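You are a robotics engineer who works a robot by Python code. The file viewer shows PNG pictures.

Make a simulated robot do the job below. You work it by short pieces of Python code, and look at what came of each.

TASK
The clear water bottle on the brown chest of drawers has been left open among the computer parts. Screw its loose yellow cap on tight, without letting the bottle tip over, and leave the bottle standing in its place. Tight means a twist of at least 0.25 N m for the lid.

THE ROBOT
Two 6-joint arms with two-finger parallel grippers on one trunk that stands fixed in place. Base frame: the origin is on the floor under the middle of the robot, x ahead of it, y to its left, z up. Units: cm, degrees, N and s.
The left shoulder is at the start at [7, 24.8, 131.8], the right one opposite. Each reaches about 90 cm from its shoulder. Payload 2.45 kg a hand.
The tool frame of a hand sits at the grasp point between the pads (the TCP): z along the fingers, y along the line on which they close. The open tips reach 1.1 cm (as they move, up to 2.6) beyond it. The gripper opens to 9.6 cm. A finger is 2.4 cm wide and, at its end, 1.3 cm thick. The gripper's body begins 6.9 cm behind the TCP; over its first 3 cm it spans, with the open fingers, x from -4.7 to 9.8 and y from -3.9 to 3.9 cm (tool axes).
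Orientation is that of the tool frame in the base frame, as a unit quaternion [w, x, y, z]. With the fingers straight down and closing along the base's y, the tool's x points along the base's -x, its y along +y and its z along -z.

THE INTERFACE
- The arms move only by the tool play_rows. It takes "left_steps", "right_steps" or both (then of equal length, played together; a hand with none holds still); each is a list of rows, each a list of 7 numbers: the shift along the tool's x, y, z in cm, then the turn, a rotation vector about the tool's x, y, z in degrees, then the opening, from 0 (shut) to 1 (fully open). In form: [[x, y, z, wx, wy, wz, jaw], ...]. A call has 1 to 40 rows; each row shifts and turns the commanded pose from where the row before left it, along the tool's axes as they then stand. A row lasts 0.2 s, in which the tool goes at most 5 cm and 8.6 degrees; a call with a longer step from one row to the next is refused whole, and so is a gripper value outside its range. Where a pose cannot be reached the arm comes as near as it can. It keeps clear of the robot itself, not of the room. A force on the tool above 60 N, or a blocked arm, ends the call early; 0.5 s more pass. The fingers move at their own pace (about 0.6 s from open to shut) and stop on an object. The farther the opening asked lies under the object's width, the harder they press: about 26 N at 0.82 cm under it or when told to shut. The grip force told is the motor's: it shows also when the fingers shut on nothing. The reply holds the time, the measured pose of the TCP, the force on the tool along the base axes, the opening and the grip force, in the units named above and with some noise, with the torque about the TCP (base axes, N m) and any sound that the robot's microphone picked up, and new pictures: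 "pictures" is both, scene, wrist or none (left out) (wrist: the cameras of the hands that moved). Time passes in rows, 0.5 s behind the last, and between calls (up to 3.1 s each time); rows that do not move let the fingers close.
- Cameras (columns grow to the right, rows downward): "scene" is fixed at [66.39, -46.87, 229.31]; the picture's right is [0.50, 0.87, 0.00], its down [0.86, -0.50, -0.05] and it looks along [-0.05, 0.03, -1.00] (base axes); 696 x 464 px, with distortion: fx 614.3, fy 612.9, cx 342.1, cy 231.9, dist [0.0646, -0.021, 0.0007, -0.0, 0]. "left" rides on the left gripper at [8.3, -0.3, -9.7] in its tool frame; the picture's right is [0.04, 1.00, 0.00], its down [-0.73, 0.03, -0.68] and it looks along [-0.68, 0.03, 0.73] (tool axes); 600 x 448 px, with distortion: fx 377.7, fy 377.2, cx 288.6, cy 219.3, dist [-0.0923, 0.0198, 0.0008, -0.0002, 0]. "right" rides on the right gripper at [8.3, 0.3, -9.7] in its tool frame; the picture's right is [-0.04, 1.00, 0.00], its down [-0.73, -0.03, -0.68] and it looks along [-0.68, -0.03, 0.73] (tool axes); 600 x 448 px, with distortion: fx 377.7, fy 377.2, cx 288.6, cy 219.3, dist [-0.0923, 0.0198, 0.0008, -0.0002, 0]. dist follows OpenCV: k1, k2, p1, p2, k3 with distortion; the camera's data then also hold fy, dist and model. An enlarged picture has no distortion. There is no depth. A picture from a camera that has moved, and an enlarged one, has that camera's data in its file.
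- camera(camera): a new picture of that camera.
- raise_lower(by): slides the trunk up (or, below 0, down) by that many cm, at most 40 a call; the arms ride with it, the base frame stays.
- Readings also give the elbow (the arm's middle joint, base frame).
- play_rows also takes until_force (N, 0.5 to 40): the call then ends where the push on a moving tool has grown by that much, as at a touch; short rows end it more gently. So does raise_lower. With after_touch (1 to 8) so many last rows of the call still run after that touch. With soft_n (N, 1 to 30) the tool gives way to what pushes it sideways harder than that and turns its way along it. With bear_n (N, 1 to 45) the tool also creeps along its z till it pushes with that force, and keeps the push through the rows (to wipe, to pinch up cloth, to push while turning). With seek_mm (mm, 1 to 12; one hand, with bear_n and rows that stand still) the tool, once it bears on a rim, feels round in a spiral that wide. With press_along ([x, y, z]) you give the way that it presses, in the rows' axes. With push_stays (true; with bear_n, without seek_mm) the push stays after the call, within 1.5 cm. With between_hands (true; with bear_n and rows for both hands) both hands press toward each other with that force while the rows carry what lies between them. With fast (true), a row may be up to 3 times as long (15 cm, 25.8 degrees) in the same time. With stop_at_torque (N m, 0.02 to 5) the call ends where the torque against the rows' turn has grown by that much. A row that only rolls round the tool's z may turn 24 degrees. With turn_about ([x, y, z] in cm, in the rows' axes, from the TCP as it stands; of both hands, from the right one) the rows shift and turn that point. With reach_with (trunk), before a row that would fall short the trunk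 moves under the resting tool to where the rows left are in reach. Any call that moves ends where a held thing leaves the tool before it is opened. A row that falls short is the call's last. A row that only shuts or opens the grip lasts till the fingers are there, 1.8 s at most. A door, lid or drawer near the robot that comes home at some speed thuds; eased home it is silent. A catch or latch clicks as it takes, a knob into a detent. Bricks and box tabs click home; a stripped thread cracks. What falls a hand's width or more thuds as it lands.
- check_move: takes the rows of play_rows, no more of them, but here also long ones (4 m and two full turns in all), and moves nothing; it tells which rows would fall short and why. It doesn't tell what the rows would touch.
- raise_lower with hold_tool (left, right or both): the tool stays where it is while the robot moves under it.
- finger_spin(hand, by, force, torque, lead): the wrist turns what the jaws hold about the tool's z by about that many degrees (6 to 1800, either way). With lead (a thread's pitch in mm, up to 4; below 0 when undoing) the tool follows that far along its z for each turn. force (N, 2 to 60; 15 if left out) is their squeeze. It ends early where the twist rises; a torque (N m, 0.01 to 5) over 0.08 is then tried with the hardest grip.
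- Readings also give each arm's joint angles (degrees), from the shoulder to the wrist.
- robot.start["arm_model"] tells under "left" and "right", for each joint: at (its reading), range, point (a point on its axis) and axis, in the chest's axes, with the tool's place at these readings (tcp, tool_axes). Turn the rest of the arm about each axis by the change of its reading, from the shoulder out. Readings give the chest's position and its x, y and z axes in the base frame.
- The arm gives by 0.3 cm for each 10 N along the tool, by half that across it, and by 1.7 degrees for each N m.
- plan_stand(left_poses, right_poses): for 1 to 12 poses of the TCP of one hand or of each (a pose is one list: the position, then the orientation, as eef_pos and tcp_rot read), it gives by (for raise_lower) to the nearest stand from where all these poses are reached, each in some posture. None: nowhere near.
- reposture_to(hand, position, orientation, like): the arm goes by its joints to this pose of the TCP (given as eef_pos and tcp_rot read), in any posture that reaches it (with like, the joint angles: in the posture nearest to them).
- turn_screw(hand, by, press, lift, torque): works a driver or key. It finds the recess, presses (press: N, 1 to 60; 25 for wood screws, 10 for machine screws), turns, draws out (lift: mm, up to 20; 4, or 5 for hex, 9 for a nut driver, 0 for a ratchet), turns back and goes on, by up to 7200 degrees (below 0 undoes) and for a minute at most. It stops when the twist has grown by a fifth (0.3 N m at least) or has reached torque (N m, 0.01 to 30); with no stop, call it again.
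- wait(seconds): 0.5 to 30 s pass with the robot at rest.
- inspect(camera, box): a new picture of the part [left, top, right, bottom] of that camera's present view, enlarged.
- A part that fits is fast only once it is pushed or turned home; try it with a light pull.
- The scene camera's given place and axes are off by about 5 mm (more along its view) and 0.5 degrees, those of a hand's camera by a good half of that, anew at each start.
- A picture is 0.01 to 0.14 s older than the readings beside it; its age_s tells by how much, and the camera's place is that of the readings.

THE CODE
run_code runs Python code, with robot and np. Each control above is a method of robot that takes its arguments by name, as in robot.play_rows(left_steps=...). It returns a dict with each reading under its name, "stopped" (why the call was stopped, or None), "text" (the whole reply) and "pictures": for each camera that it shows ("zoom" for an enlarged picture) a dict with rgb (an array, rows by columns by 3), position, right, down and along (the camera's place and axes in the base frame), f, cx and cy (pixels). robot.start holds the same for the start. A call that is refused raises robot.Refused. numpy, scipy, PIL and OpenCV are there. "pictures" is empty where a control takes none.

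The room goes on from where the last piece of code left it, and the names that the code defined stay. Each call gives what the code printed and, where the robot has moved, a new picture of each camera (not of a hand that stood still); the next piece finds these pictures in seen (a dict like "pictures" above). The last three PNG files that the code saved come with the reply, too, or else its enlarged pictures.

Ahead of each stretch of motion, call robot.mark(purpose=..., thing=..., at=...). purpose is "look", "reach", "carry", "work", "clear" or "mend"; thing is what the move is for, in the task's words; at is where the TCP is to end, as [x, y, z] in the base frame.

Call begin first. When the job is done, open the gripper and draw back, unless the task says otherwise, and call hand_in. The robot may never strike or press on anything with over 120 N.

Request:
begin()

```text
The code runs in /workdir/runs/start0.
time_s: 0.0
left_eef_pos: [56.34, 24.7, 117.38]
left_tcp_rot: [0.0, 0.0, 1.0, 0.0]
left_force: [-0.3, 0.3, -0.9]
left_torque: [0.0, -0.01, 0.02]
left_opening: 9.6
left_finger_force: 0.0
left_joint angles: [141.6, 0.1, 0.0, 99.5, -0.1, -41.9, 0.0]
left_elbow: [32.56, 24.79, 159.25]
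right_eef_pos: [41.68, -49.37, 117.61]
right_tcp_rot: [0.0, 0.0, 1.0, -0.001]
right_force: [0.0, -0.1, 0.2]
right_torque: [0.03, 0.0, -0.03]
right_opening: 9.62
right_finger_force: 0.1
right_joint angles: [170.4, 63.3, 0.0, 114.8, -69.4, -70.2, 23.5]
right_elbow: [12.9, -58.69, 147.93]
trunk travel left (down, up): [-80.2, 3.8]
chest position: [0.38, -0.24, 131.79]
chest axes: [[1.0, -0.0002, -0.0032], [0.0002, 1.0, 0.0015], [0.0032, -0.0015, 1.0]]
at 0 s; pictures: scene, right, left
```

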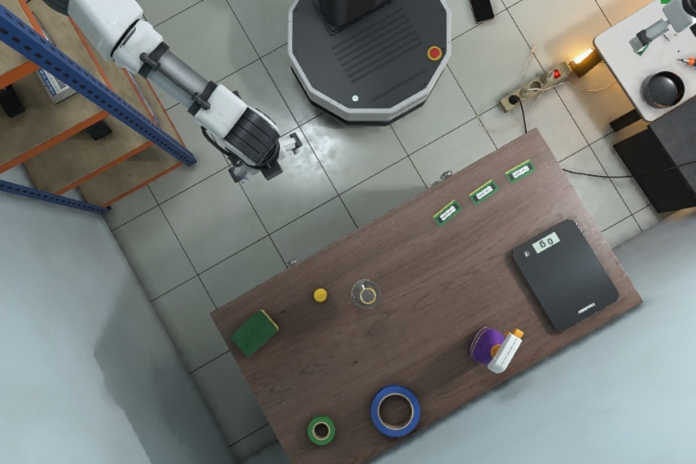

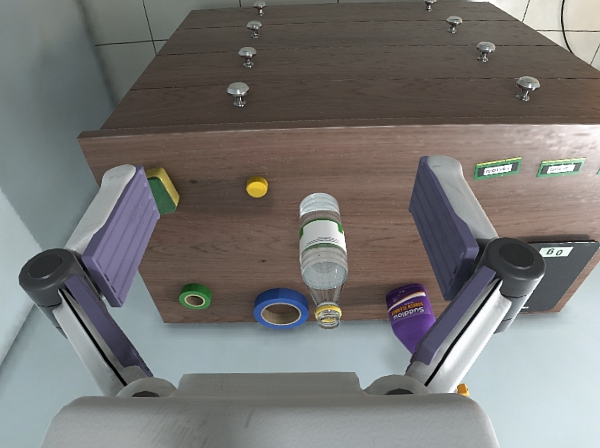

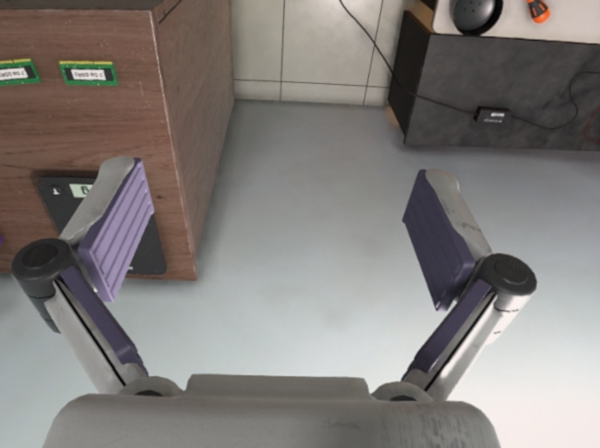

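```python
import json
s=robot.start
print(s.keys())
for k,v in s['pictures'].items():
    print(k,{a:(b if a!='rgb' else b.shape) for a,b in v.items()})
print(json.dumps(s['arm_model'],default=str))
from PIL import Image
z1=robot.inspect(camera='scene',box=[296,255,412,332])
z2=robot.inspect(camera='right',box=[220,165,440,345])
z3=robot.inspect(camera='right',box=[220,150,320,225])
for i,z in enumerate((z1,z2,z3)):
    p=z['pictures']['zoom']; print({a:(b if a!='rgb' else b.shape) for a,b in p.items()}); Image.fromarray(p['rgb']).save(f'z{i}.png')
```

```text
dict_keys(['stopped', 'text', 'time_s', 'left_eef_pos', 'left_tcp_rot', 'left_force', 'left_torque', 'left_opening', 'left_finger_force', 'left_joint angles', 'left_elbow', 'right_eef_pos', 'right_tcp_rot', 'right_force', 'right_torque', 'right_opening', 'right_finger_force', 'right_joint angles', 'right_elbow', 'trunk travel left (down, up)', 'chest position', 'chest axes', 'pictures', 'arm_model'])
scene {'position': array([ 66.39, -46.87, 229.31]), 'right': array([0.5007, 0.8656, 0.    ]), 'down': array([ 0.8644, -0.5   , -0.0525]), 'along': array([-0.0454,  0.0263, -0.9986]), 'f': 614.3, 'cx': 342.1, 'cy': 231.9, 'fy': 612.9, 'dist': array([ 0.0646, -0.021 ,  0.0007, -0.    ,  0.    ]), 'model': 'radial', 'age_s': 0.135, 'rgb': (464, 696, 3)}
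right {'position': array([ 33.45, -49.24, 127.37]), 'right': array([4.120e-02, 9.992e-01, 5.000e-04]), 'down': array([ 0.7352, -0.0307,  0.6771]), 'along': array([ 0.6766, -0.0276, -0.7358]), 'f': 377.7, 'cx': 288.6, 'cy': 219.3, 'fy': 377.2, 'dist': array([-0.0923,  0.0198,  0.0008, -0.0002,  0.    ]), 'model': 'radial', 'age_s': 0.121, 'rgb': (448, 600, 3)}
left {'position': array([ 48.01,  24.41, 127.05]), 'right': array([-0.0392,  0.9992,  0.0017]), 'down': array([0.7339, 0.0277, 0.6787]), 'along': array([ 0.6781,  0.0279, -0.7344]), 'f': 377.7, 'cx': 288.6, 'cy': 219.3, 'fy': 377.2, 'dist': array([-0.0923,  0.0198,  0.0008, -0.0002,  0.    ]), 'model': 'radial', 'age_s': 0.13, 'rgb': (448, 600, 3)}
{"left": {"at": [141.57, 0.11, 0.0, 99.54, -0.07, -41.87, -0.01], "range": [[-66.0, 170.0], [-23.0, 147.0], [0.0, 0.0], [2.0, 144.0], [-164.0, 164.0], [-115.0, 115.0], [-172.0, 172.0]], "point": [[6.57, 17.79, 0.02], [6.57, 25.02, 0.01], [13.55, 25.05, 8.86], [32.27, 25.13, 27.6], [41.26, 25.13, 22.31], [55.47, 25.1, 6.64], [55.51, 25.09, 1.14]], "axis": [[0.0, -1.0, 0.0015], [-0.7854, 0.0009, 0.619], [0.0, 0.0, 0.0], [-0.0012, 1.0, -0.003], [-0.6719, 0.0014, 0.7406], [0.0003, -1.0, 0.0022], [-0.0061, 0.0022, 1.0]], "slides": [false, false, false, false, false, false, false], "tcp": [55.6, 25.05, -14.02], "tool_axes": [[-1.0, -0.0001, -0.0061], [-0.0001, 1.0, -0.0022], [0.0061, -0.0022, -1.0]]}, "right": {"at": [170.39, 63.29, 0.0, 114.85, -69.44, -70.15, 23.55], "range": [[-66.0, 170.0], [-23.0, 147.0], [0.0, 0.0], [2.0, 144.0], [-164.0, 164.0], [-115.0, 115.0], [-172.0, 172.0]], "point": [[6.57, -17.4, 0.07], [6.57, -24.63, 0.08], [7.4, -34.69, 5.1], [12.4, -58.17, 16.29], [22.49, -56.95, 13.99], [40.78, -49.01, 6.89], [40.81, -49.03, 1.39]], "axis": [[0.0, -1.0, 0.0015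], [0.9865, -0.0002, -0.1638], [0.0, 0.0, 0.0], [0.1463, 0.4509, 0.8805], [0.8642, 0.3749, -0.3356], [0.3993, -0.9168, 0.0042], [0.0055, -0.0022, -1.0]], "slides": [false, false, false, false, false, false, false], "tcp": [40.9, -49.06, -13.77], "tool_axes": [[-1.0, 0.0002, -0.0055], [0.0002, 1.0, -0.0022], [0.0055, -0.0022, -1.0]]}}
{'position': array([ 66.39, -46.87, 229.31]), 'right': array([0.5007, 0.8656, 0.    ]), 'down': array([ 0.8644, -0.5   , -0.0525]), 'along': array([-0.0454,  0.0263, -0.9986]), 'f': 3666.6, 'cx': 277.0, 'cy': -137.9, 'age_s': 0.135, 'rgb': (460, 696, 3)}
{'position': array([ 33.45, -49.24, 127.37]), 'right': array([4.120e-02, 9.992e-01, 5.000e-04]), 'down': array([ 0.7352, -0.0307,  0.6771]), 'along': array([ 0.6766, -0.0276, -0.7358]), 'f': 915.4, 'cx': 196.1, 'cy': 134.1, 'age_s': 0.121, 'rgb': (447, 600, 3)}
{'position': array([ 33.45, -49.24, 127.37]), 'right': array([4.120e-02, 9.992e-01, 5.000e-04]), 'down': array([ 0.7352, -0.0307,  0.6771]), 'along': array([ 0.6766, -0.0276, -0.7358]), 'f': 2232.8, 'cx': 410.6, 'cy': 412.8, 'age_s': 0.121, 'rgb': (447, 600, 3)}
at 0 s; pictures: z0.png, z1.png, z2.png
```

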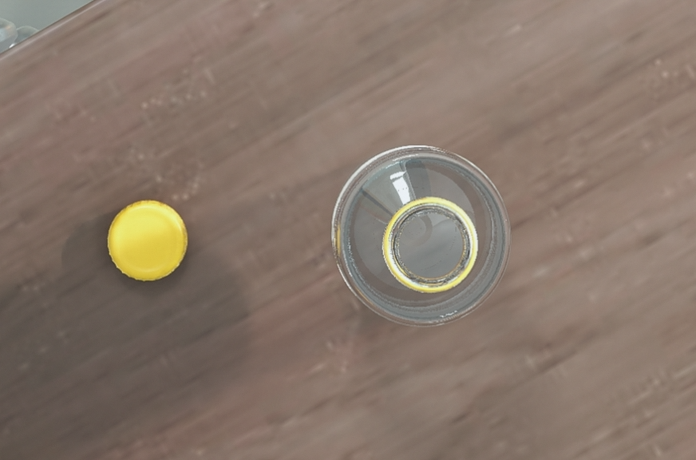

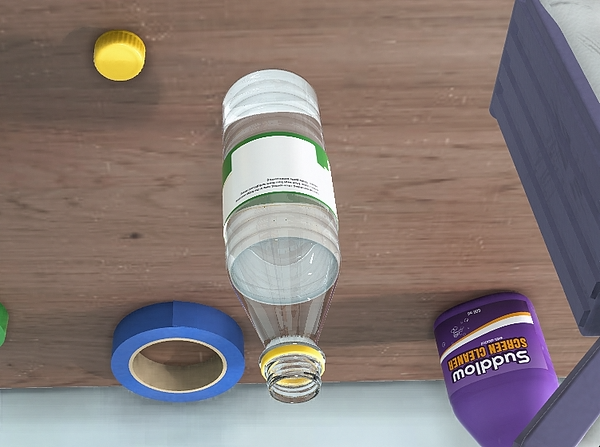

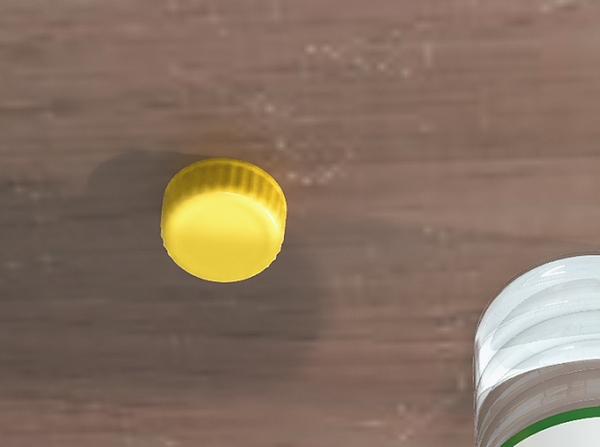

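```python
import cv2
from scipy.spatial.transform import Rotation as R
def ray(p,u,v):
    if 'dist' in p:
        K=np.array([[p['f'],0,p['cx']],[0,p.get('fy',p['f']),p['cy']],[0,0,1]])
        x,y=cv2.undistortPoints(np.array([[[u,v]]],float),K,np.array(p['dist'])).ravel()
    else:
        x=(u-p['cx'])/p['f'];y=(v-p['cy'])/p['f']
    d=x*np.array(p['right'])+y*np.array(p['down'])+np.array(p['along'])
    return np.array(p['position'],float),d/np.linalg.norm(d)
def proj(p,X):
    X=np.atleast_2d(np.array(X,float))-p['position']
    c=np.stack([X@p['right'],X@p['down'],X@p['along']],1)
    K=np.array([[p['f'],0,p['cx']],[0,p.get('fy',p['f']),p['cy']],[0,0,1]])
    return cv2.projectPoints(c,np.zeros(3),np.zeros(3),K,np.array(p.get('dist',np.zeros(5)),float))[0].reshape(-1,2)
def tri(*rs):
    A=np.zeros((3,3));b=np.zeros(3)
    for o,d in rs:
        M=np.eye(3)-np.outer(d,d);A+=M;b+=M@o
    X=np.linalg.solve(A,b)
    return X.round(2),[round(float(np.linalg.norm(np.cross(X-o,d))),2) for o,d in rs]
def atz(r,z):
    o,d=r;return o+d*(z-o[2])/d[2]
Z=[z['pictures']['zoom'] for z in (z1,z2,z3)]
P=s['pictures']
print('cap',tri(ray(Z[0],147,240),ray(Z[2],222,237)))
print('mouth',tri(ray(Z[0],431,245),ray(Z[1],294,385)))
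print('corner front right',tri(ray(P['scene'],210.5,313),ray(P['right'],78,137)))
print('corner front left',tri(ray(P['scene'],536,128),ray(P['left'],153,11)))
print('corner back left',tri(ray(P['scene'],643,301),ray(P['left'],197,279)))
print('ram3',tri(ray(P['scene'],520,171.5),ray(P['left'],89,74)))
print('ram1',tri(ray(P['scene'],447.5,212.5),ray(P['right'],498,169)))
print('ram2',tri(ray(P['scene'],484,192),ray(P['right'],561,168),ray(P['left'],8,73)))
z4=robot.inspect(camera='right',box=[278,272,378,347])
z5=robot.inspect(camera='right',box=[268,180,378,262])
for i,z in enumerate((z4,z5)):
    p=z['pictures']['zoom']; Z.append(p); print({a:(b if a!='rgb' else b.shape) for a,b in p.items()}); Image.fromarray(p['rgb']).save(f'z{i+3}.png')
Image.fromarray(Z[0]['rgb'][130:340,310:530]).resize((880,840),Image.BICUBIC).save('z5.png')
```

```text
cap (array([ 70.21, -55.48,  80.25]), [0.31, 0.31])
mouth (array([ 74.79, -45.73, 101.59]), [0.19, 0.19])
corner front right (array([ 60.23, -80.96,  79.12]), [0.72, 0.72])
corner front left (array([60.22,  9.93, 80.8 ]), [1.15, 1.15])
corner back left (array([108.78,   9.49,  80.78]), [1.24, 1.24])
ram3 (array([67.4 ,  0.82, 81.68]), [1.19, 1.19])
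ram1 (array([ 68.15, -17.97,  79.56]), [0.36, 0.36])
ram2 (array([66.93, -9.2 , 82.02]), [1.57, 0.57, 1.18])
{'position': array([ 33.45, -49.24, 127.37]), 'right': array([4.120e-02, 9.992e-01, 5.000e-04]), 'down': array([ 0.7352, -0.0307,  0.6771]), 'along': array([ 0.6766, -0.0276, -0.7358]), 'f': 2193.3, 'cx': 67.5, 'cy': -307.0, 'age_s': 0.121, 'rgb': (447, 600, 3)}
{'position': array([ 33.45, -49.24, 127.37]), 'right': array([4.120e-02, 9.992e-01, 5.000e-04]), 'down': array([ 0.7352, -0.0307,  0.6771]), 'along': array([ 0.6766, -0.0276, -0.7358]), 'f': 2041.3, 'cx': 112.6, 'cy': 214.2, 'age_s': 0.121, 'rgb': (447, 600, 3)}
at 0 s; pictures: z3.png, z4.png, z5.png
```

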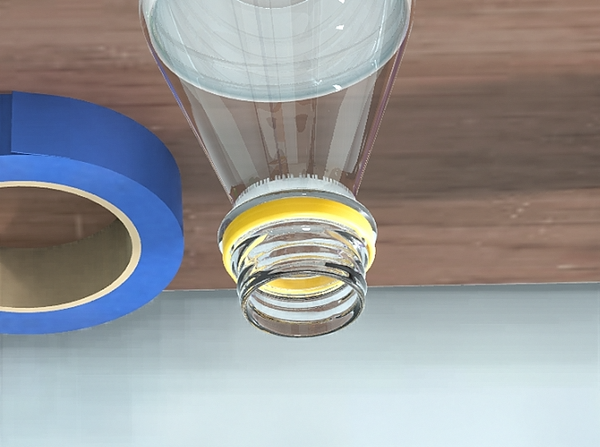

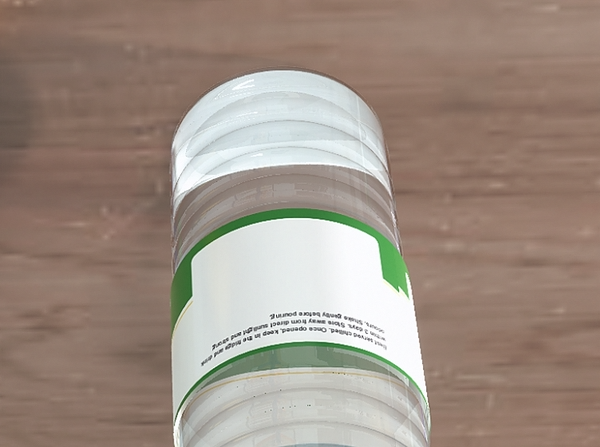

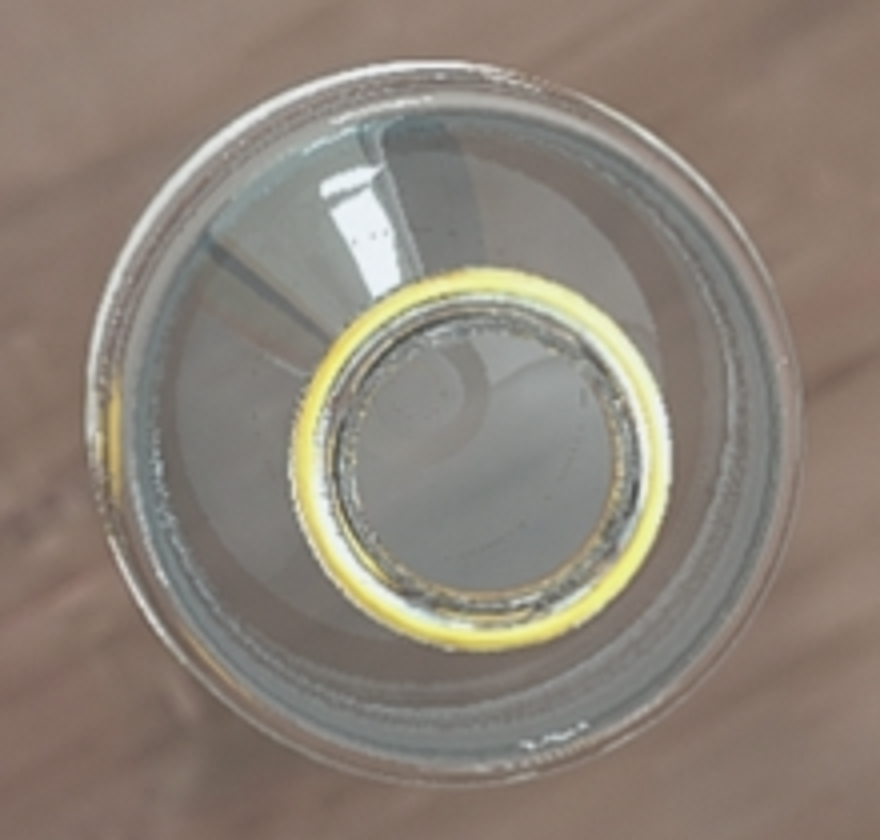

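```python
def q_of(M):
    x,y,z,w=R.from_matrix(M).as_quat(); return [float(w),float(x),float(y),float(z)]
def M_of(q):
    return R.from_quat([q[1],q[2],q[3],q[0]]).as_matrix()
def pose(p,M): return [float(a) for a in p]+q_of(M)
DOWN=np.diag([-1.,1,-1])
def Rz(a): return R.from_euler('z',a,degrees=True).as_matrix()
def Ry(a): return R.from_euler('y',a,degrees=True).as_matrix()
def ori(yaw,lean): # fingers lean outward along azimuth yaw
    return Rz(yaw)@Ry(-lean)@DOWN
print(ori(0,20).round(2))
def tryp(**k):
    try:
        r=robot.plan_stand(**k); return r['text']
    except robot.Refused as e: return 'REF '+str(e)
for lean in (0,4,8,12):
    print(lean,'cap',tryp(right_poses=[pose([70.2,-55.5,81.3],ori(-25,lean))]))
    print(lean,'neck',tryp(right_poses=[pose([74.8,-45.7,103],ori(-17,lean))]))
for p in ([74.8,-45.7,90],[70,-36,90],[67,-30,90]):
    print('left',p,tryp(left_poses=[pose(p,ori(-45,90)@Rz(180))]))
```

```text
[[-0.94  0.    0.34]
 [ 0.    1.    0.  ]
 [-0.34  0.   -0.94]]
0 cap by: None
0 neck by: None
4 cap by: None
4 neck by: None
8 cap by: None
8 neck by: None
12 cap by: None
12 neck by: None
left [74.8, -45.7, 90] by: None
left [70, -36, 90] by: None
left [67, -30, 90] by: None
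at 0 s; pictures: scene
```

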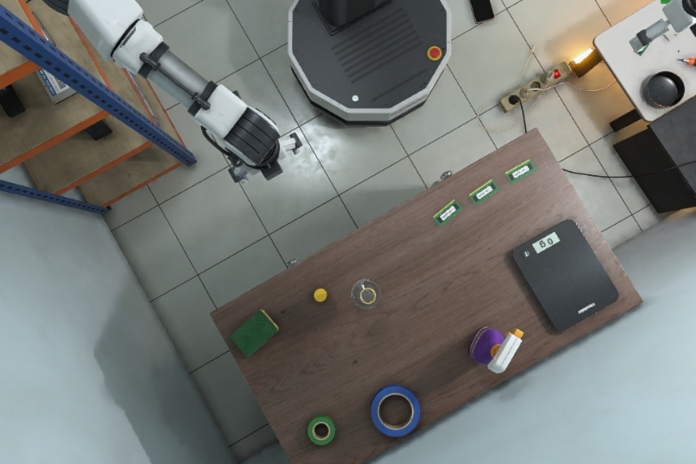

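```python
from scipy.optimize import least_squares
AM=s['arm_model']
CH0=np.array(s['chest position']);CA=np.array(s['chest axes']).T
def fk(h,q,dz=0,full=False):
    m=AM[h];Rm=np.eye(3);t=np.zeros(3);pts=[]
    for i in range(7):
        p=np.array(m['point'][i]);a=np.array(m['axis'][i])
        pts.append(Rm@p+t)
        if np.linalg.norm(a)<.5: continue
        Ri=R.from_rotvec(a/np.linalg.norm(a)*np.radians(q[i]-m['at'][i])).as_matrix()
        t=Rm@(p-Ri@p)+t;Rm=Rm@Ri
    c=CH0+[0,0,dz]
    tcp=CA@(Rm@np.array(m['tcp'])+t)+c;M=CA@Rm@np.array(m['tool_axes']).T
    if full: return tcp,M,[CA@p+c for p in pts]
    return tcp,M
for h in('left','right'):
    print(fk(h,s[h+'_joint angles'],0,True))
IDX=[0,1,3,4,5,6]
def ik(h,p,M,dz=0,q0=None):
    m=AM[h];rg=np.array(m['range'])[IDX]
    q0=np.array(m['at'] if q0 is None else q0,float)
    def f(x):
        q=np.zeros(7);q[IDX]=x;a,B=fk(h,q,dz)
        return np.r_[a-p,R.from_matrix(B@M.T).as_rotvec()*30]
    r=least_squares(f,np.clip(q0[IDX],rg[:,0]+1e-3,rg[:,1]-1e-3),bounds=(rg[:,0],rg[:,1]),max_nfev=80)
    q=np.zeros(7);q[IDX]=r.x
    return q.round(1),round(float(np.linalg.norm(r.fun)),2)
for lean in (0,8,12,16,20,25,30):
    for dz in (-15,-25):
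        print(lean,dz,'cap',ik('right',np.array([70.2,-55.5,81.3]),ori(-25,lean),dz),'neck',ik('right',np.array([74.8,-45.7,101]),ori(-17,lean),dz))
for lean in (14,16,20,25,30):
    print(lean,'cap',tryp(right_poses=[pose([70.2,-55.5,81.3],ori(-25,lean))]),'neck',tryp(right_poses=[pose([74.8,-45.7,101],ori(-17,lean))]))
```

```text
(array([ 55.96584852,  24.82380733, 117.67148347]), array([[-1.00001719e+00,  4.15126711e-04,  3.59771188e-03],
       [ 4.32584553e-04,  1.00000346e+00, -2.14618864e-04],
       [-3.59831845e-03, -2.11856468e-04, -1.00002077e+00]]), [array([  6.953622,  17.548656, 131.815661]), array([  6.95503556,  24.778671  , 131.816506  ]), array([ 13.95873979,  24.7920337 , 140.64788546]), array([ 32.72894487,  24.8355904 , 159.33793877]), array([ 41.70850903,  24.84149259, 154.03013845]), array([ 55.88754778,  24.83279254, 138.33193165]), array([ 55.91378667,  24.83370766, 132.83180543])])
(array([ 41.22475204, -49.30661217, 117.82721148]), array([[-1.00001850e+00,  5.54549852e-04,  1.80373038e-03],
       [ 5.70720725e-04,  1.00000335e+00, -4.06414360e-04],
       [-1.80381754e-03, -4.05861817e-04, -1.00002208e+00]]), [array([  6.946744, -17.641419, 131.812876]), array([  6.94533015, -24.871434  , 131.812031  ]), array([  7.78821587, -34.94001507, 136.81269998]), array([ 12.8166994 , -58.43986271, 147.94831495]), array([ 22.90187391, -57.22637747, 145.62362358]), array([ 41.18112553, -49.29366557, 138.48769938]), array([ 41.19078629, -49.30380054, 132.98756467])])
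0 -15 cap (array([ 81.8,  25.3,   0. ,  10.4,   3.7, -69.7,  -1.2]), 2.37) neck (array([ 99.1,  17.1,   0. ,  10.4,  -2.7, -86.3,   0.2]), 1.79)
0 -25 cap (array([ 90.8,  25.9,   0. ,  10.4,  -0.4, -79. ,  -0.8]), 1.21) neck (array([107.4,  16.7,   0. ,  10.4,  -5. , -93.2,   0.4]), 2.93)
8 -15 cap (array([ 81.3,  25.3,   0. ,  10.4,   4.1, -63.6,  -1.4]), 0.07) neck (array([106.9,  17.4,   0. ,  27. ,  -5.3, -71.2,   1.3]), 0.0)
8 -25 cap (array([102.1,  26.8,   0. ,  33.5,  -6.1, -59.5,   1. ]), 0.0) neck (array([107.6,  16.7,   0. ,  10.4,  -5.1, -87.9,   0.4]), 0.56)
12 -15 cap (array([ 91.7,  26.1,   0. ,  32.3,  -0.7, -47.3,  -0.7]), 0.0) neck (array([112.5,  17.9,   0. ,  39.2,  -7.7, -60.5,   2.8]), 0.0)
12 -25 cap (array([106.7,  27.5,   0. ,  43.2,  -9.3, -50. ,   3. ]), 0.0) neck (array([115.7,  17.1,   0. ,  27.5,  -7.7, -75.3,   1.9]), 0.0)
16 -15 cap (array([ 95.8,  26.7,   0. ,  41.6,  -3.4, -37.6,   0.5]), 0.0) neck (array([116.3,  18.4,   0. ,  47.6, -10. , -51.8,   4.4]), 0.0)
16 -25 cap (array([110. ,  28.2,   0. ,  50.5, -12.7, -41.8,   5.3]), 0.0) neck (array([121.4,  17.6,   0. ,  39.6, -10.2, -64.8,   3.7]), 0.0)
20 -15 cap (array([ 98.5,  27.2,   0. ,  48.5,  -6.1, -29.2,   2.2]), 0.0) neck (array([119.1,  18.8,   0. ,  54.3, -12.5, -43.9,   6.4]), 0.0)
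20 -25 cap (array([112.5,  28.8,   0. ,  56.6, -16.7, -34.2,   8.4]), 0.0) neck (array([125.2,  18. ,   0. ,  47.9, -12.5, -56.2,   5.5]), 0.0)
25 -15 cap (array([100.9,  27.8,   0. ,  55.3, -10.7, -19.6,   5.8]), 0.0) neck (array([121.9,  19.3,   0. ,  61.4, -16.5, -34.7,   9.7]), 0.0)
25 -25 cap (array([114.8,  29.6,   0. ,  62.9, -23.5, -25.5,  14.2]), 0.0) neck (array([128.8,  18.6,   0. ,  56.3, -15.8, -46.6,   8.2]), 0.0)
30 -15 cap (array([102.3,  28.2,   0. ,  60.8, -20.1, -10.8,  14.5]), 0.0) neck (array([123.9,  19.9,   0. ,  67.5, -22.3, -26.1,  14.9]), 0.0)
30 -25 cap (array([116.5,  30.4,   0. ,  68.3, -35. , -17.5,  24.9]), 0.0) neck (array([131.6,  19.1,   0. ,  63.3, -20. , -37.8,  11.8]), 0.0)
14 cap by: -30.0 neck by: None
16 cap by: -30.0 neck by: -10.0
20 cap by: -30.0 neck by: -10.0
25 cap by: -30.0 neck by: -10.0
30 cap by: -30.0 neck by: -10.0
at 0 s; pictures: scene
```

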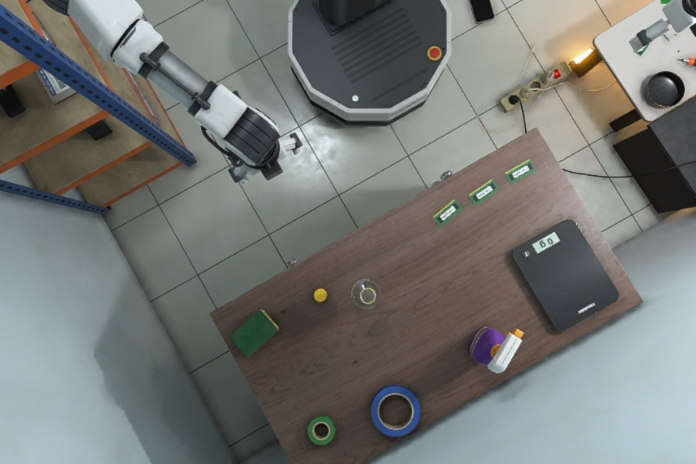

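```python
def row(p0,M0,p1,M1,jaw):
    return [float(a) for a in np.r_[M0.T@(np.array(p1)-p0),R.from_matrix(M0.T@M1).as_rotvec(degrees=True),jaw]]
def cur(h,r=None):
    r=r or last
    return np.array(r[h+'_eef_pos'],float),M_of(r[h+'_tcp_rot'])
last=s
p0,M0=cur('right')
for lean in (0,8,10,12,14,16,20):
    r=robot.check_move(right_steps=[row(p0,M0,[74.8,-45.7,103],ori(-17,lean),1)])
    print(lean,ik('right',np.array([74.8,-45.7,103]),ori(-17,lean),0),r['text'])
for W in ([70,-36],[67,-33],[66,-30],[65,-28],[65,-26]):
  for lean in (90,75,60):
    az=np.degrees(np.arctan2(W[1]-24.8,W[0]-7))
    M=ori(az,lean)
    p=np.array(W+[90.])
    print(W,lean,tryp(left_poses=[pose(p,M)]),tryp(left_poses=[pose(p,M@Rz(180))]),ik('left',p,M,-20))
  print('  right',tryp(right_poses=[pose(W+[103],DOWN)]),ik('right',np.array(W+[103]),DOWN,-20))
```

```text
0 (array([ 88. ,  17. ,   0. ,  10.4,   0.6, -75.5,  -0.1]), 2.04) right hand would fall short: row 1 (row 1: the arm is stretched; short by 2.5 cm and 1.0 degrees; no clear posture reaches the last pose from here; it does with the tool turned by [-9.0, -29.0, 0.0] degrees about the base axes; with reach_with the robot looks for a place from which the rows are in reach)
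8 (array([ 93.2,  17.2,   0. ,  22.2,  -1. , -62.9,   0.2]), 0.0) every row is in reach
10 (array([ 97. ,  17.5,   0. ,  30.6,  -2.4, -56.1,   0.7]), 0.0) every row is in reach
12 (array([ 99.5,  17.7,   0. ,  36.3,  -3.5, -50.8,   1.2]), 0.0) every row is in reach
14 (array([101.5,  17.9,   0. ,  41. ,  -4.5, -46.1,   1.8]), 0.0) every row is in reach
16 (array([103.1,  18.1,   0. ,  45. ,  -5.6, -41.6,   2.5]), 0.0) every row is in reach
20 (array([105.7,  18.4,   0. ,  51.6,  -7.9, -33.5,   4.2]), 0.0) every row is in reach
[70, -36] 90 by: None by: None (array([  67.8,  -23. ,    0. ,    2. ,  111.9,  -42.6, -127.9]), 19.06)
[70, -36] 75 by: None by: None (array([  72.2,  -23. ,    0. ,    2. ,   90.1,  -37.3, -103. ]), 19.79)
[70, -36] 60 by: None by: None (array([ 76.9, -23. ,   0. ,   2. ,  65.4, -39.3, -74.9]), 20.76)
  right by: 0.0 (array([123.2,  10.6,   0. ,  49.1,  -6. , -73.7,  -7.2]), 0.0)
[67, -33] 90 by: None by: None (array([  66. ,  -23. ,    0. ,    2. ,  114.2,  -44.4, -131.3]), 17.76)
[67, -33] 75 by: None by: None (array([  71.1,  -23. ,    0. ,    2. ,   91.2,  -38.1, -104.8]), 18.76)
[67, -33] 60 by: None by: None (array([ 76.6, -23. ,   0. ,   2. ,  64.2, -40.3, -74. ]), 19.68)
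  right by: 0.0 (array([130.1,   8.6,   0. ,  63.6,  -6.1, -66.3,  -4.2]), 0.0)
[66, -30] 90 by: None by: None (array([  65. ,  -23. ,    0. ,    2. ,  117.2,  -44.3, -134.5]), 16.48)
[66, -30] 75 by: None by: None (array([  70.7,  -23. ,    0. ,    2. ,   92.1,  -36.9, -105.8]), 17.67)
[66, -30] 60 by: None by: None (array([ 76.7, -23. ,   0. ,   2. ,  61.9, -39.7, -71.5]), 18.49)
  right by: 0.0 (array([132.2,   5.7,   0. ,  68.3,  -4.2, -63.8,  -2.3]), 0.0)
[65, -28] 90 by: None by: None (array([  64.1,  -23. ,    0. ,    2. ,  119.4,  -44.8, -137.1]), 16.04)
[65, -28] 75 by: None by: None (array([  88.2,  -23. ,    0. ,   38.8,  121.6,  -45. , -135.4]), 17.62)
[65, -28] 60 by: None by: None (array([ 76.8, -23. ,   0. ,   2. ,  60.3, -39.6, -69.8]), 18.13)
  right by: 0.0 (array([133.9,   3.6,   0. ,  72. ,  -2.8, -61.9,  -1.3]), 0.0)
[65, -26] 90 by: None by: None (array([  84. ,  -23. ,    0. ,   42.7,  139.8,  -60. , -157.1]), 15.52)
[65, -26] 75 by: None by: None (array([  94.2,  -23. ,    0. ,   51.8,  129.9,  -49.1, -143.3]), 16.73)
[65, -26] 60 by: None by: None (array([  98.2,  -23. ,    0. ,   46.8,  102.3,  -37.2, -111.7]), 17.55)
  right by: 0.0 (array([134. ,   1.3,   0. ,  72.3,  -1. , -61.7,  -0.5]), 0.0)
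at 0 s; pictures: scene
```

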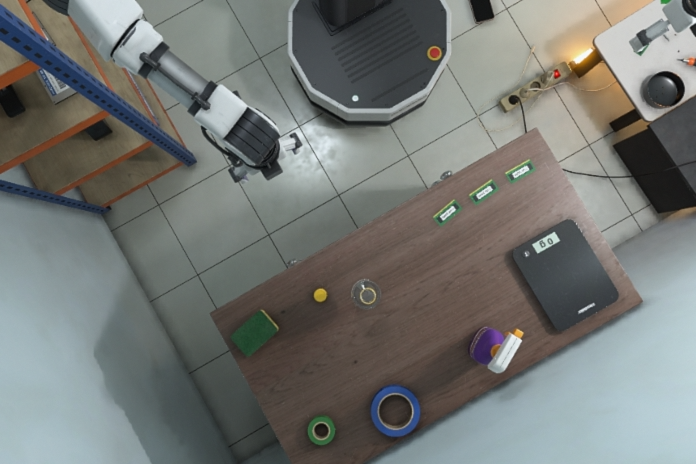

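```python
dz=-18
def Lori(az,up=True): return ori(az,90)@(Rz(180) if up else np.eye(3))
for H in ([52,-10],[55,-11],[55,-13],[58,-12],[58,-14],[62,-14],[62,-16],[66,-18]):
    print('H',H)
    for az in (-65,-78,-90):
        print('   L',az,ik('left',np.array(H+[93.]),Lori(az),dz,[110,-15,0,70,-90,70,-40]),ik('left',np.array(H+[93.]),Lori(az),dz,[110,-15,0,70,100,-70,40]))
    out=[]
    for yaw in (165,90,0,-90,-165):
        M=ori(yaw,11);p=np.array(H+[105.])-M[:,2]*1.8
        q,e=ik('right',p,M,dz,[130,-10,0,80,0,-60,-yaw]);out.append((yaw,q[[0,1,3,6]].tolist(),e))
    print('   R',out)
```

```text
H [52, -10]
   L -65 (array([ 110. ,  -23. ,    0. ,  106. ,  -46.3,   94.6, -172. ]), 4.09) (array([109.7, -23. ,   0. , 106.5, 133.9, -95.3,   6.4]), 4.04)
   L -78 (array([ 110.1,  -23. ,    0. ,  101.4,  -56.4,   92.8, -169.7]), 1.28) (array([110.1, -23. ,   0. , 101.4, 123.6, -92.8,  10.3]), 1.28)
   L -90 (array([ 109. ,  -21.5,    0. ,   94. ,  -68.5,   91.5, -164.7]), 0.0) (array([109. , -21.5,   0. ,  94.1, 111.5, -91.5,  15.3]), 0.0)
   R [(165, [147.3, -20.1, 91.0, -166.8], 0.0), (90, [153.0, -18.2, 102.4, -103.4], 0.0), (0, [157.5, -23.0, 107.6, -12.8], 2.5), (-90, [150.4, -23.0, 93.8, 93.0], 3.93), (-165, [147.2, -22.9, 89.4, 166.6], 0.0)]
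H [55, -11]
   L -65 (array([ 108.9,  -23. ,    0. ,  100. ,  -45.6,   91. , -169.6]), 3.7) (array([108.9, -23. ,   0. , 100.1, 134.4, -91. ,  10.4]), 3.69)
   L -78 (array([ 109. ,  -23. ,    0. ,   94.8,  -56. ,   89.2, -165.3]), 0.84) (array([109. , -23. ,   0. ,  94.8, 124. , -89.2,  14.7]), 0.83)
   L -90 (array([ 107. ,  -20.8,    0. ,   86.4,  -69.3,   88.7, -159.6]), 0.0) (array([107. , -20.8,   0. ,  86.4, 110.7, -88.7,  20.4]), 0.0)
   R [(165, [143.0, -16.9, 84.1, -164.5], 0.0), (90, [149.0, -14.9, 96.1, -100.0], 0.0), (0, [154.6, -23.0, 102.8, -8.1], 0.67), (-90, [147.3, -23.0, 88.7, 96.1], 1.97), (-165, [142.8, -19.6, 82.5, 168.9], 0.0)]
H [55, -13]
   L -65 (array([ 107.7,  -23. ,    0. ,   96.8,  -46.7,   89.8, -168.4]), 5.23) (array([107.7, -23. ,   0. ,  96.8, 133.3, -89.8,  11.6]), 5.23)
   L -78 (array([ 107.6,  -23. ,    0. ,   91.4,  -57. ,   88.3, -163.8]), 2.39) (array([107.6, -23. ,   0. ,  91.4, 123. , -88.3,  16.2]), 2.38)
   L -90 (array([ 106.7,  -23. ,    0. ,   84.6,  -67.1,   88. , -158.4]), 0.11) (array([106.7, -23. ,   0. ,  84.7, 112.9, -88. ,  21.6]), 0.11)
   R [(165, [143.2, -14.4, 85.2, -165.1], 0.0), (90, [149.0, -11.9, 96.9, -100.2], 0.0), (0, [154.9, -21.2, 104.5, -8.0], 0.0), (-90, [148.5, -23.0, 91.5, 96.0], 0.58), (-165, [143.0, -17.2, 83.9, 168.2], 0.0)]
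H [58, -12]
   L -65 (array([ 107.7,  -23. ,    0. ,   93.2,  -45.4,   86.4, -165.8]), 3.25) (array([107.8, -23. ,   0. ,  93.2, 134.6, -86.5,  14.2]), 3.25)
   L -78 (array([ 107.5,  -23. ,    0. ,   87.9,  -55.8,   85.4, -161.1]), 0.29) (array([107.6, -23. ,   0. ,  88. , 124.2, -85.4,  18.9]), 0.29)
   L -90 (array([ 104.4,  -20. ,    0. ,   78. ,  -70.4,   85.9, -154.3]), 0.0) (array([104.5, -20. ,   0. ,  78. , 109.6, -85.9,  25.7]), 0.0)
   R [(165, [138.5, -14.2, 76.3, -162.7], 0.0), (90, [144.9, -12.1, 89.2, -97.3], 0.0), (0, [150.8, -20.5, 97.3, -3.8], 0.0), (-90, [144.2, -22.9, 83.7, 99.0], 0.0), (-165, [138.2, -16.7, 74.8, 170.6], 0.0)]
H [58, -14]
   L -65 (array([ 106.3,  -23. ,    0. ,   89.7,  -46.6,   85.2, -164.5]), 4.74) (array([106.3, -23. ,   0. ,  89.7, 133.4, -85.2,  15.5]), 4.74)
   L -78 (array([ 105.9,  -23. ,    0. ,   84.1,  -57. ,   84.3, -159.4]), 1.79) (array([106. , -23. ,   0. ,  84.2, 123. , -84.4,  20.6]), 1.79)
   L -90 (array([ 104. ,  -22.2,    0. ,   76.2,  -68.4,   84.8, -153.1]), 0.0) (array([104.1, -22.2,   0. ,  76.2, 111.6, -84.8,  26.9]), 0.0)
   R [(165, [138.8, -11.9, 77.5, -163.5], 0.0), (90, [145.0, -9.3, 90.0, -97.6], 0.0), (0, [150.8, -17.5, 98.4, -3.8], 0.0), (-90, [144.5, -20.6, 85.4, 98.4], 0.0), (-165, [138.5, -14.5, 76.2, 169.7], 0.0)]
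H [62, -14]
   L -65 (array([ 105. ,  -23. ,    0. ,   82.2,  -45.9,   79.7, -160.5]), 2.98) (array([105. , -23. ,   0. ,  82.2, 134.1, -79.7,  19.5]), 2.98)
   L -78 (array([ 104.2,  -22.8,    0. ,   76.5,  -56.8,   79.6, -154.8]), 0.0) (array([104.2, -22.8,   0. ,  76.6, 123.2, -79.6,  25.2]), 0.0)
   L -90 (array([  99.7,  -19.6,    0. ,   64.2,  -72.2,   81.6, -145.9]), 0.0) (array([ 99.7, -19.6,   0. ,  64.3, 107.8, -81.6,  34.1]), 0.0)
   R [(165, [132.1, -10.5, 64.7, -161.3], 0.0), (90, [139.3, -8.2, 79.3, -94.6], 0.0), (0, [145.2, -15.3, 88.9, 0.4], 0.0), (-90, [138.2, -18.0, 74.3, 100.7], 0.0), (-165, [131.7, -12.7, 63.3, 171.6], 0.0)]
H [62, -16]
   L -65 (array([ 103.2,  -23. ,    0. ,   78. ,  -47.4,   78.2, -158.9]), 4.4) (array([103.2, -23. ,   0. ,  78.1, 132.6, -78.2,  21.1]), 4.4)
   L -78 (array([ 102.3,  -23. ,    0. ,   72.2,  -58.1,   78.3, -152.8]), 1.32) (array([102.3, -23. ,   0. ,  72.2, 121.9, -78.3,  27.1]), 1.31)
   L -90 (array([  98.9,  -21.5,    0. ,   61.9,  -70.9,   80.1, -144.7]), 0.0) (array([ 98.9, -21.5,   0. ,  61.9, 109.1, -80.1,  35.3]), 0.0)
   R [(165, [132.5, -8.4, 65.7, -162.4], 0.0), (90, [139.4, -5.7, 79.8, -95.3], 0.0), (0, [145.3, -12.6, 89.9, 0.0], 0.0), (-90, [138.6, -15.9, 75.9, 99.9], 0.0), (-165, [132.1, -10.7, 64.6, 170.5], 0.0)]
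H [66, -18]
   L -65 (array([  98.8,  -23. ,    0. ,   64.6,  -49.3,   70.5, -152.9]), 3.83) (array([ 98.8, -23. ,   0. ,  64.6, 130.7, -70.5,  27.1]), 3.83)
   L -78 (array([  97.3,  -23. ,    0. ,   58.2,  -60.4,   71.5, -145.5]), 0.61) (array([ 97.4, -23. ,   0. ,  58.2, 119.6, -71.5,  34.5]), 0.61)
   L -90 (array([  90.8,  -20.6,    0. ,   42. ,  -75.9,   74.8, -133.1]), 0.0) (array([ 90.8, -20.6,   0. ,  42. , 104.1, -74.8,  46.9]), 0.0)
   R [(165, [124.7, -5.5, 50.5, -162.0], 0.0), (90, [133.2, -2.8, 67.8, -93.9], 0.0), (0, [139.7, -8.6, 80.0, 2.0], 0.0), (-90, [132.1, -12.0, 64.4, 100.0], 0.0), (-165, [124.3, -7.6, 49.4, 170.5], 0.0)]
at 0 s; pictures: none, as the robot has not moved
```

```python
V=[]  # views: (name, camera dict, tool pose)
def zoom(cam,box,name):
    r=robot.inspect(camera=cam,box=[int(b) for b in box]);p=r['pictures']['zoom']
    Image.fromarray(p['rgb']).save(name+'.png');ZZ[name]=p
    if cam!='scene': ZP[name]=cur(cam)
    return p
ZZ={f'z{i}':p for i,p in enumerate(Z)};ZP={f'z{i}':cur('right',s) for i in range(1,5)}
def zoom_at(cam,pic,X,name,w=100):
    u,v=proj(pic,X)[0];W_,H_=pic['rgb'].shape[1],pic['rgb'].shape[0];h=w*H_/W_
    u=np.clip(u,w/2,W_-w/2);v=np.clip(v,h/2,H_-h/2)
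    return zoom(cam,[u-w/2,v-h/2,u+w/2,v+h/2],name)
robot.mark(purpose='reach',thing='water bottle',at=[74.5,-45.7,101.3])
last=robot.raise_lower(by=-18)
print(last['text'])
pr=robot.camera(camera='right')['pictures']['right']
zoom_at('right',pr,[70.2,-55.5,80],'a_cap')
```

```text
time_s: 2.8
left_eef_pos: [56.28, 24.85, 99.39]
left_tcp_rot: [-0.001, 0.0, 1.0, 0.001]
left_force: [0.7, -0.7, 0.5]
left_torque: [0.05, -0.02, 0.03]
left_opening: 9.6
left_finger_force: 0.0
left_joint angles: [141.5, 0.1, 0.0, 99.4, -0.2, -42.0, 0.0]
left_elbow: [32.89, 24.74, 141.41]
right_eef_pos: [41.54, -49.35, 99.58]
right_tcp_rot: [0.0, 0.0, 1.0, 0.0]
right_force: [0.0, -0.1, -1.1]
right_torque: [0.02, 0.01, -0.01]
right_opening: 9.62
right_finger_force: 0.1
right_joint angles: [170.0, 63.0, 0.0, 114.7, -69.1, -69.8, 23.4]
right_elbow: [13.03, -58.39, 130.27]
trunk travel left (down, up): [-62.2, 21.8]
chest position: [0.34, -0.21, 113.86]
chest axes: [[1.0, 0.0, -0.0031], [0.0, 1.0, 0.0014], [0.0031, -0.0014, 1.0]]
at 3 s; pictures: scene, right, left, a_cap.png
```

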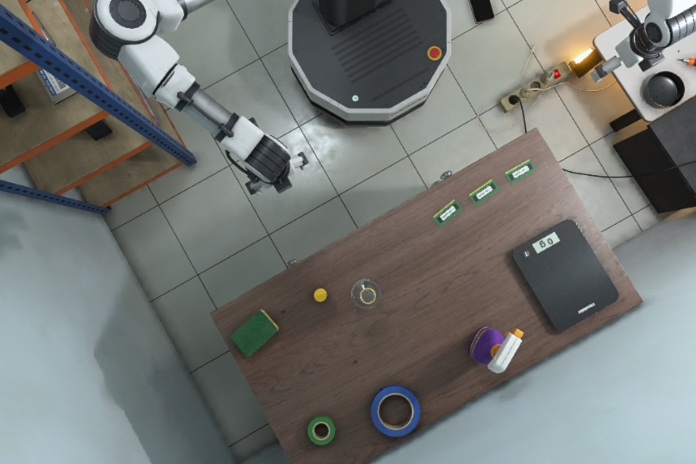

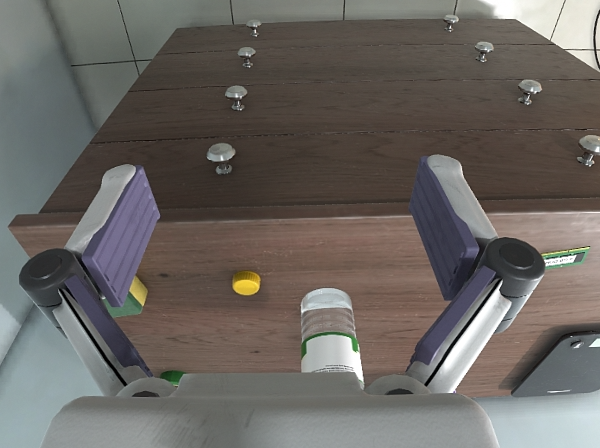

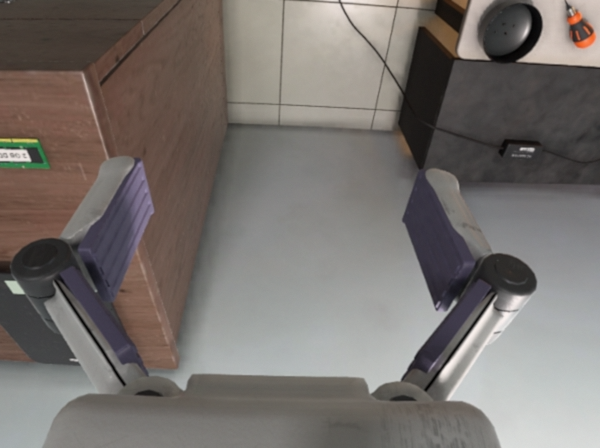

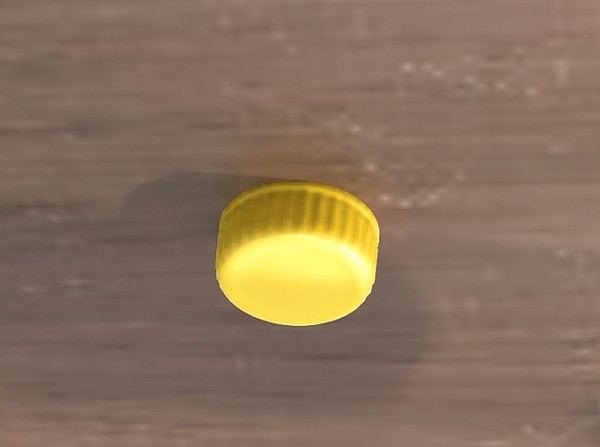

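```python
from scipy.spatial import ConvexHull
def ymask(rgb):
    a=rgb.astype(float);return (np.minimum(a[...,0],a[...,1])-a[...,2])
def cap_contour(p,thr=55):
    m=(ymask(p['rgb'])>thr).astype(np.uint8)
    cs,_=cv2.findContours(m,cv2.RETR_EXTERNAL,cv2.CHAIN_APPROX_NONE)
    c=max(cs,key=cv2.contourArea) 
    return c.reshape(-1,2).astype(float),cs
TH=np.linspace(0,2*np.pi,72,endpoint=False)
def circ(c,r,ax=(0,0,1)):
    ax=np.array(ax,float);ax/=np.linalg.norm(ax);a=np.cross(ax,[0,1,0]) if abs(ax[1])<.9 else np.cross(ax,[1,0,0]);a/=np.linalg.norm(a);b=np.cross(ax,a)
    return np.array(c)+r*(np.outer(np.cos(TH),a)+np.outer(np.sin(TH),b))
def hull_res(p,pts3,cont):
    h=ConvexHull(proj(p,pts3));return (cont@h.equations[:,:2].T+h.equations[:,2]).max(1)
def cap_pts(c,r,h,ax=np.array([0,0,1.]),ch=0.12): # c = bottom centre
    c=np.array(c);return np.vstack([circ(c,r,ax),circ(c+ax*(h-ch),r,ax),circ(c+ax*h,r-ch,ax)])
CC={n:cap_contour(ZZ[n])[0] for n in('z2','a_cap')}
f=lambda x:np.concatenate([hull_res(ZZ[n],cap_pts(x[:3],x[3],x[4]),CC[n]) for n in CC])
r=least_squares(f,[70.2,-55.3,78.7,1.6,1.5]);print(r.x.round(2),r.fun.std())
print('corner',tri(ray(P['right'],78,137),ray(seen['right'],9,227)))
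print('cornerL',tri(ray(P['left'],153,11),ray(seen['left'],83,71)))
print(robot.camera(camera='scene')['text'])
```

```text
[ 67.81 -55.24  82.08   1.54   1.2 ] 2.836446015577505
corner (array([ 58.39, -79.53,  82.06]), [0.18, 0.18])
cornerL (array([58.76,  9.9 , 82.02]), [0.08, 0.08])
taken
at 3 s; pictures: none, as the robot has not moved
```

```python
def overlay(p,pts3s,name,conts=(),sc=2,crop=None):
    im=cv2.resize(p['rgb'],None,fx=sc,fy=sc,interpolation=cv2.INTER_CUBIC).copy()
    for pts in pts3s:
        for u,v in proj(p,pts): cv2.circle(im,(int(round((u+.5)*sc-.5)),int(round((v+.5)*sc-.5))),1,(255,0,0),-1)
    for c in conts:
        for u,v in c: cv2.circle(im,(int(round((u+.5)*sc-.5)),int(round((v+.5)*sc-.5))),0,(0,0,255),-1)
    if crop: im=im[crop[1]*sc:crop[3]*sc,crop[0]*sc:crop[2]*sc]
    Image.fromarray(im).save(name+'.png')
CC={n:cap_contour(ZZ[n],75)[0] for n in('z2','a_cap')}
r=least_squares(f,[70.2,-55.3,78.7,1.6,1.5]);print(r.x.round(2),r.fun.std());x=r.x
for n in CC: overlay(ZZ[n],[cap_pts(x[:3],x[3],x[4])],'o_'+n,[CC[n]],3,[140,140,400,340])
c0=cap_contour(ZZ['z0'],75)[1]
c0=[c.reshape(-1,2).astype(float) for c in c0 if cv2.contourArea(c)>1000]
for c in c0: print(cv2.fitEllipse(c.astype(np.float32)))
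print(atz(ray(ZZ['z0'],147.3,240),x[2]+x[4]))
```

```text
[ 67.81 -55.24  82.11   1.53   1.18] 2.8620054823007606
((147.02053833007812, 239.874755859375), (76.85997009277344, 78.98265838623047), 25.251331329345703)
[ 70.16837056 -54.99326785  83.2837543 ]
at 3 s; pictures: o_z2.png, o_a_cap.png
```

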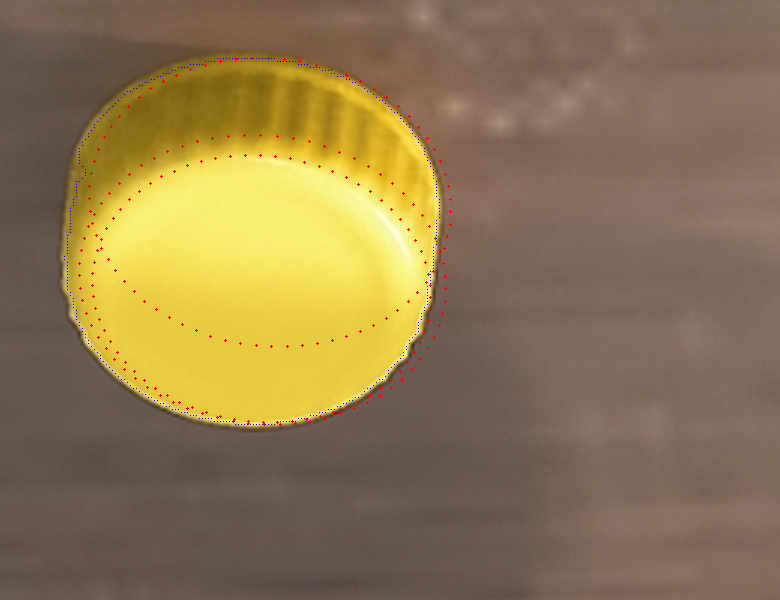

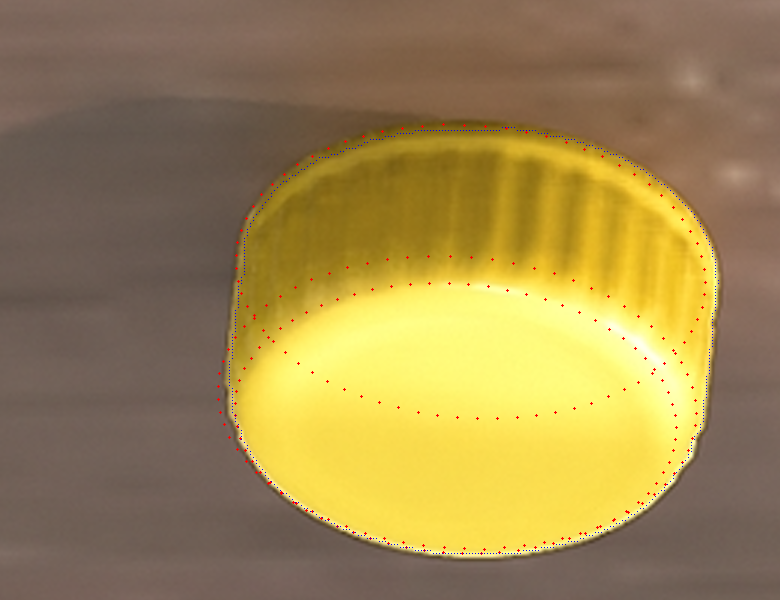

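```python
from scipy.spatial.transform import Slerp
from math import comb
def ease(t): return t*t*(3-2*t)
def bez(ps,t):
    n=len(ps)-1;return sum(comb(n,i)*t**i*(1-t)**(n-i)*np.array(p,float) for i,p in enumerate(ps))
def path(p0,M0,j0,p1,M1,j1,n,via=(),rt=(0,1)):
    rv=R.from_matrix(M1@M0.T).as_rotvec();out=[]
    for k in range(1,n+1):
        t=ease(k/n);tr=ease(np.clip((k/n-rt[0])/(rt[1]-rt[0]),0,1))
        out.append((bez([p0,*via,p1],t),R.from_rotvec(rv*tr).as_matrix()@M0,j0+(j1-j0)*t))
    return out
def rows(p0,M0,ps):
    out=[]
    for p,M,j in ps: out.append(row(p0,M0,p,M,j));p0,M0=p,M
    a=np.array(out);print('rows',len(out),'max step',np.linalg.norm(a[:,:3],axis=1).max().round(2),np.linalg.norm(a[:,3:6],axis=1).max().round(2))
    return out
def show(r,hs=('right',)):
    print('t',r.get('time_s'),'stopped',r['stopped'])
    for h in hs: print(h,{k[len(h)+1:]:v for k,v in r.items() if k.startswith(h+'_') and 'elbow' not in k})
    print('chest',r.get('chest position'),{k:v for k,v in r.items() if not k.startswith(('left_','right_','chest','trunk')) and k not in('text','pictures','time_s','stopped')})
p0,M0=cur('right')
MB=ori(-17,10);tp=np.array([72.2,-45.3,110])
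rr=rows(p0,M0,path(p0,M0,1,tp,MB,0.65,14,via=[[56,-47.4,110]]))
c=robot.check_move(right_steps=rr);print(c['text'])
if 'every row' in c['text']:
    robot.mark(purpose='reach',thing='water bottle',at=[73.4,-45.7,102.8])
    last=robot.play_rows(right_steps=rr,pictures='wrist');show(last)
    V0=dict(seen);VB=last['pictures']['right']
    zoom_at('right',VB,[73.4,-45.7,102.5],'b_neck',150)
    zoom_at('right',VB,[68.2,-55.2,82.5],'b_cap',100)
```

```text
rows 14 max step 3.49 2.1
every row is in reach
t 6.9 stopped None
right {'eef_pos': [72.19, -45.39, 110.02], 'tcp_rot': [0.088, 0.148, 0.985, -0.012], 'force': [-0.6, 0.9, -0.4], 'torque': [0.0, 0.02, -0.01], 'opening': 6.36, 'finger_force': 0.1, 'joint angles': [125.9, 18.1, 0.0, 42.9, -11.1, -71.3, 3.9]}
chest [0.58, -0.1, 113.78] {"right joints allow a turn about the tool's z of": [160.0, -170.0]}
at 7 s; pictures: scene, right, b_neck.png, b_cap.png
```

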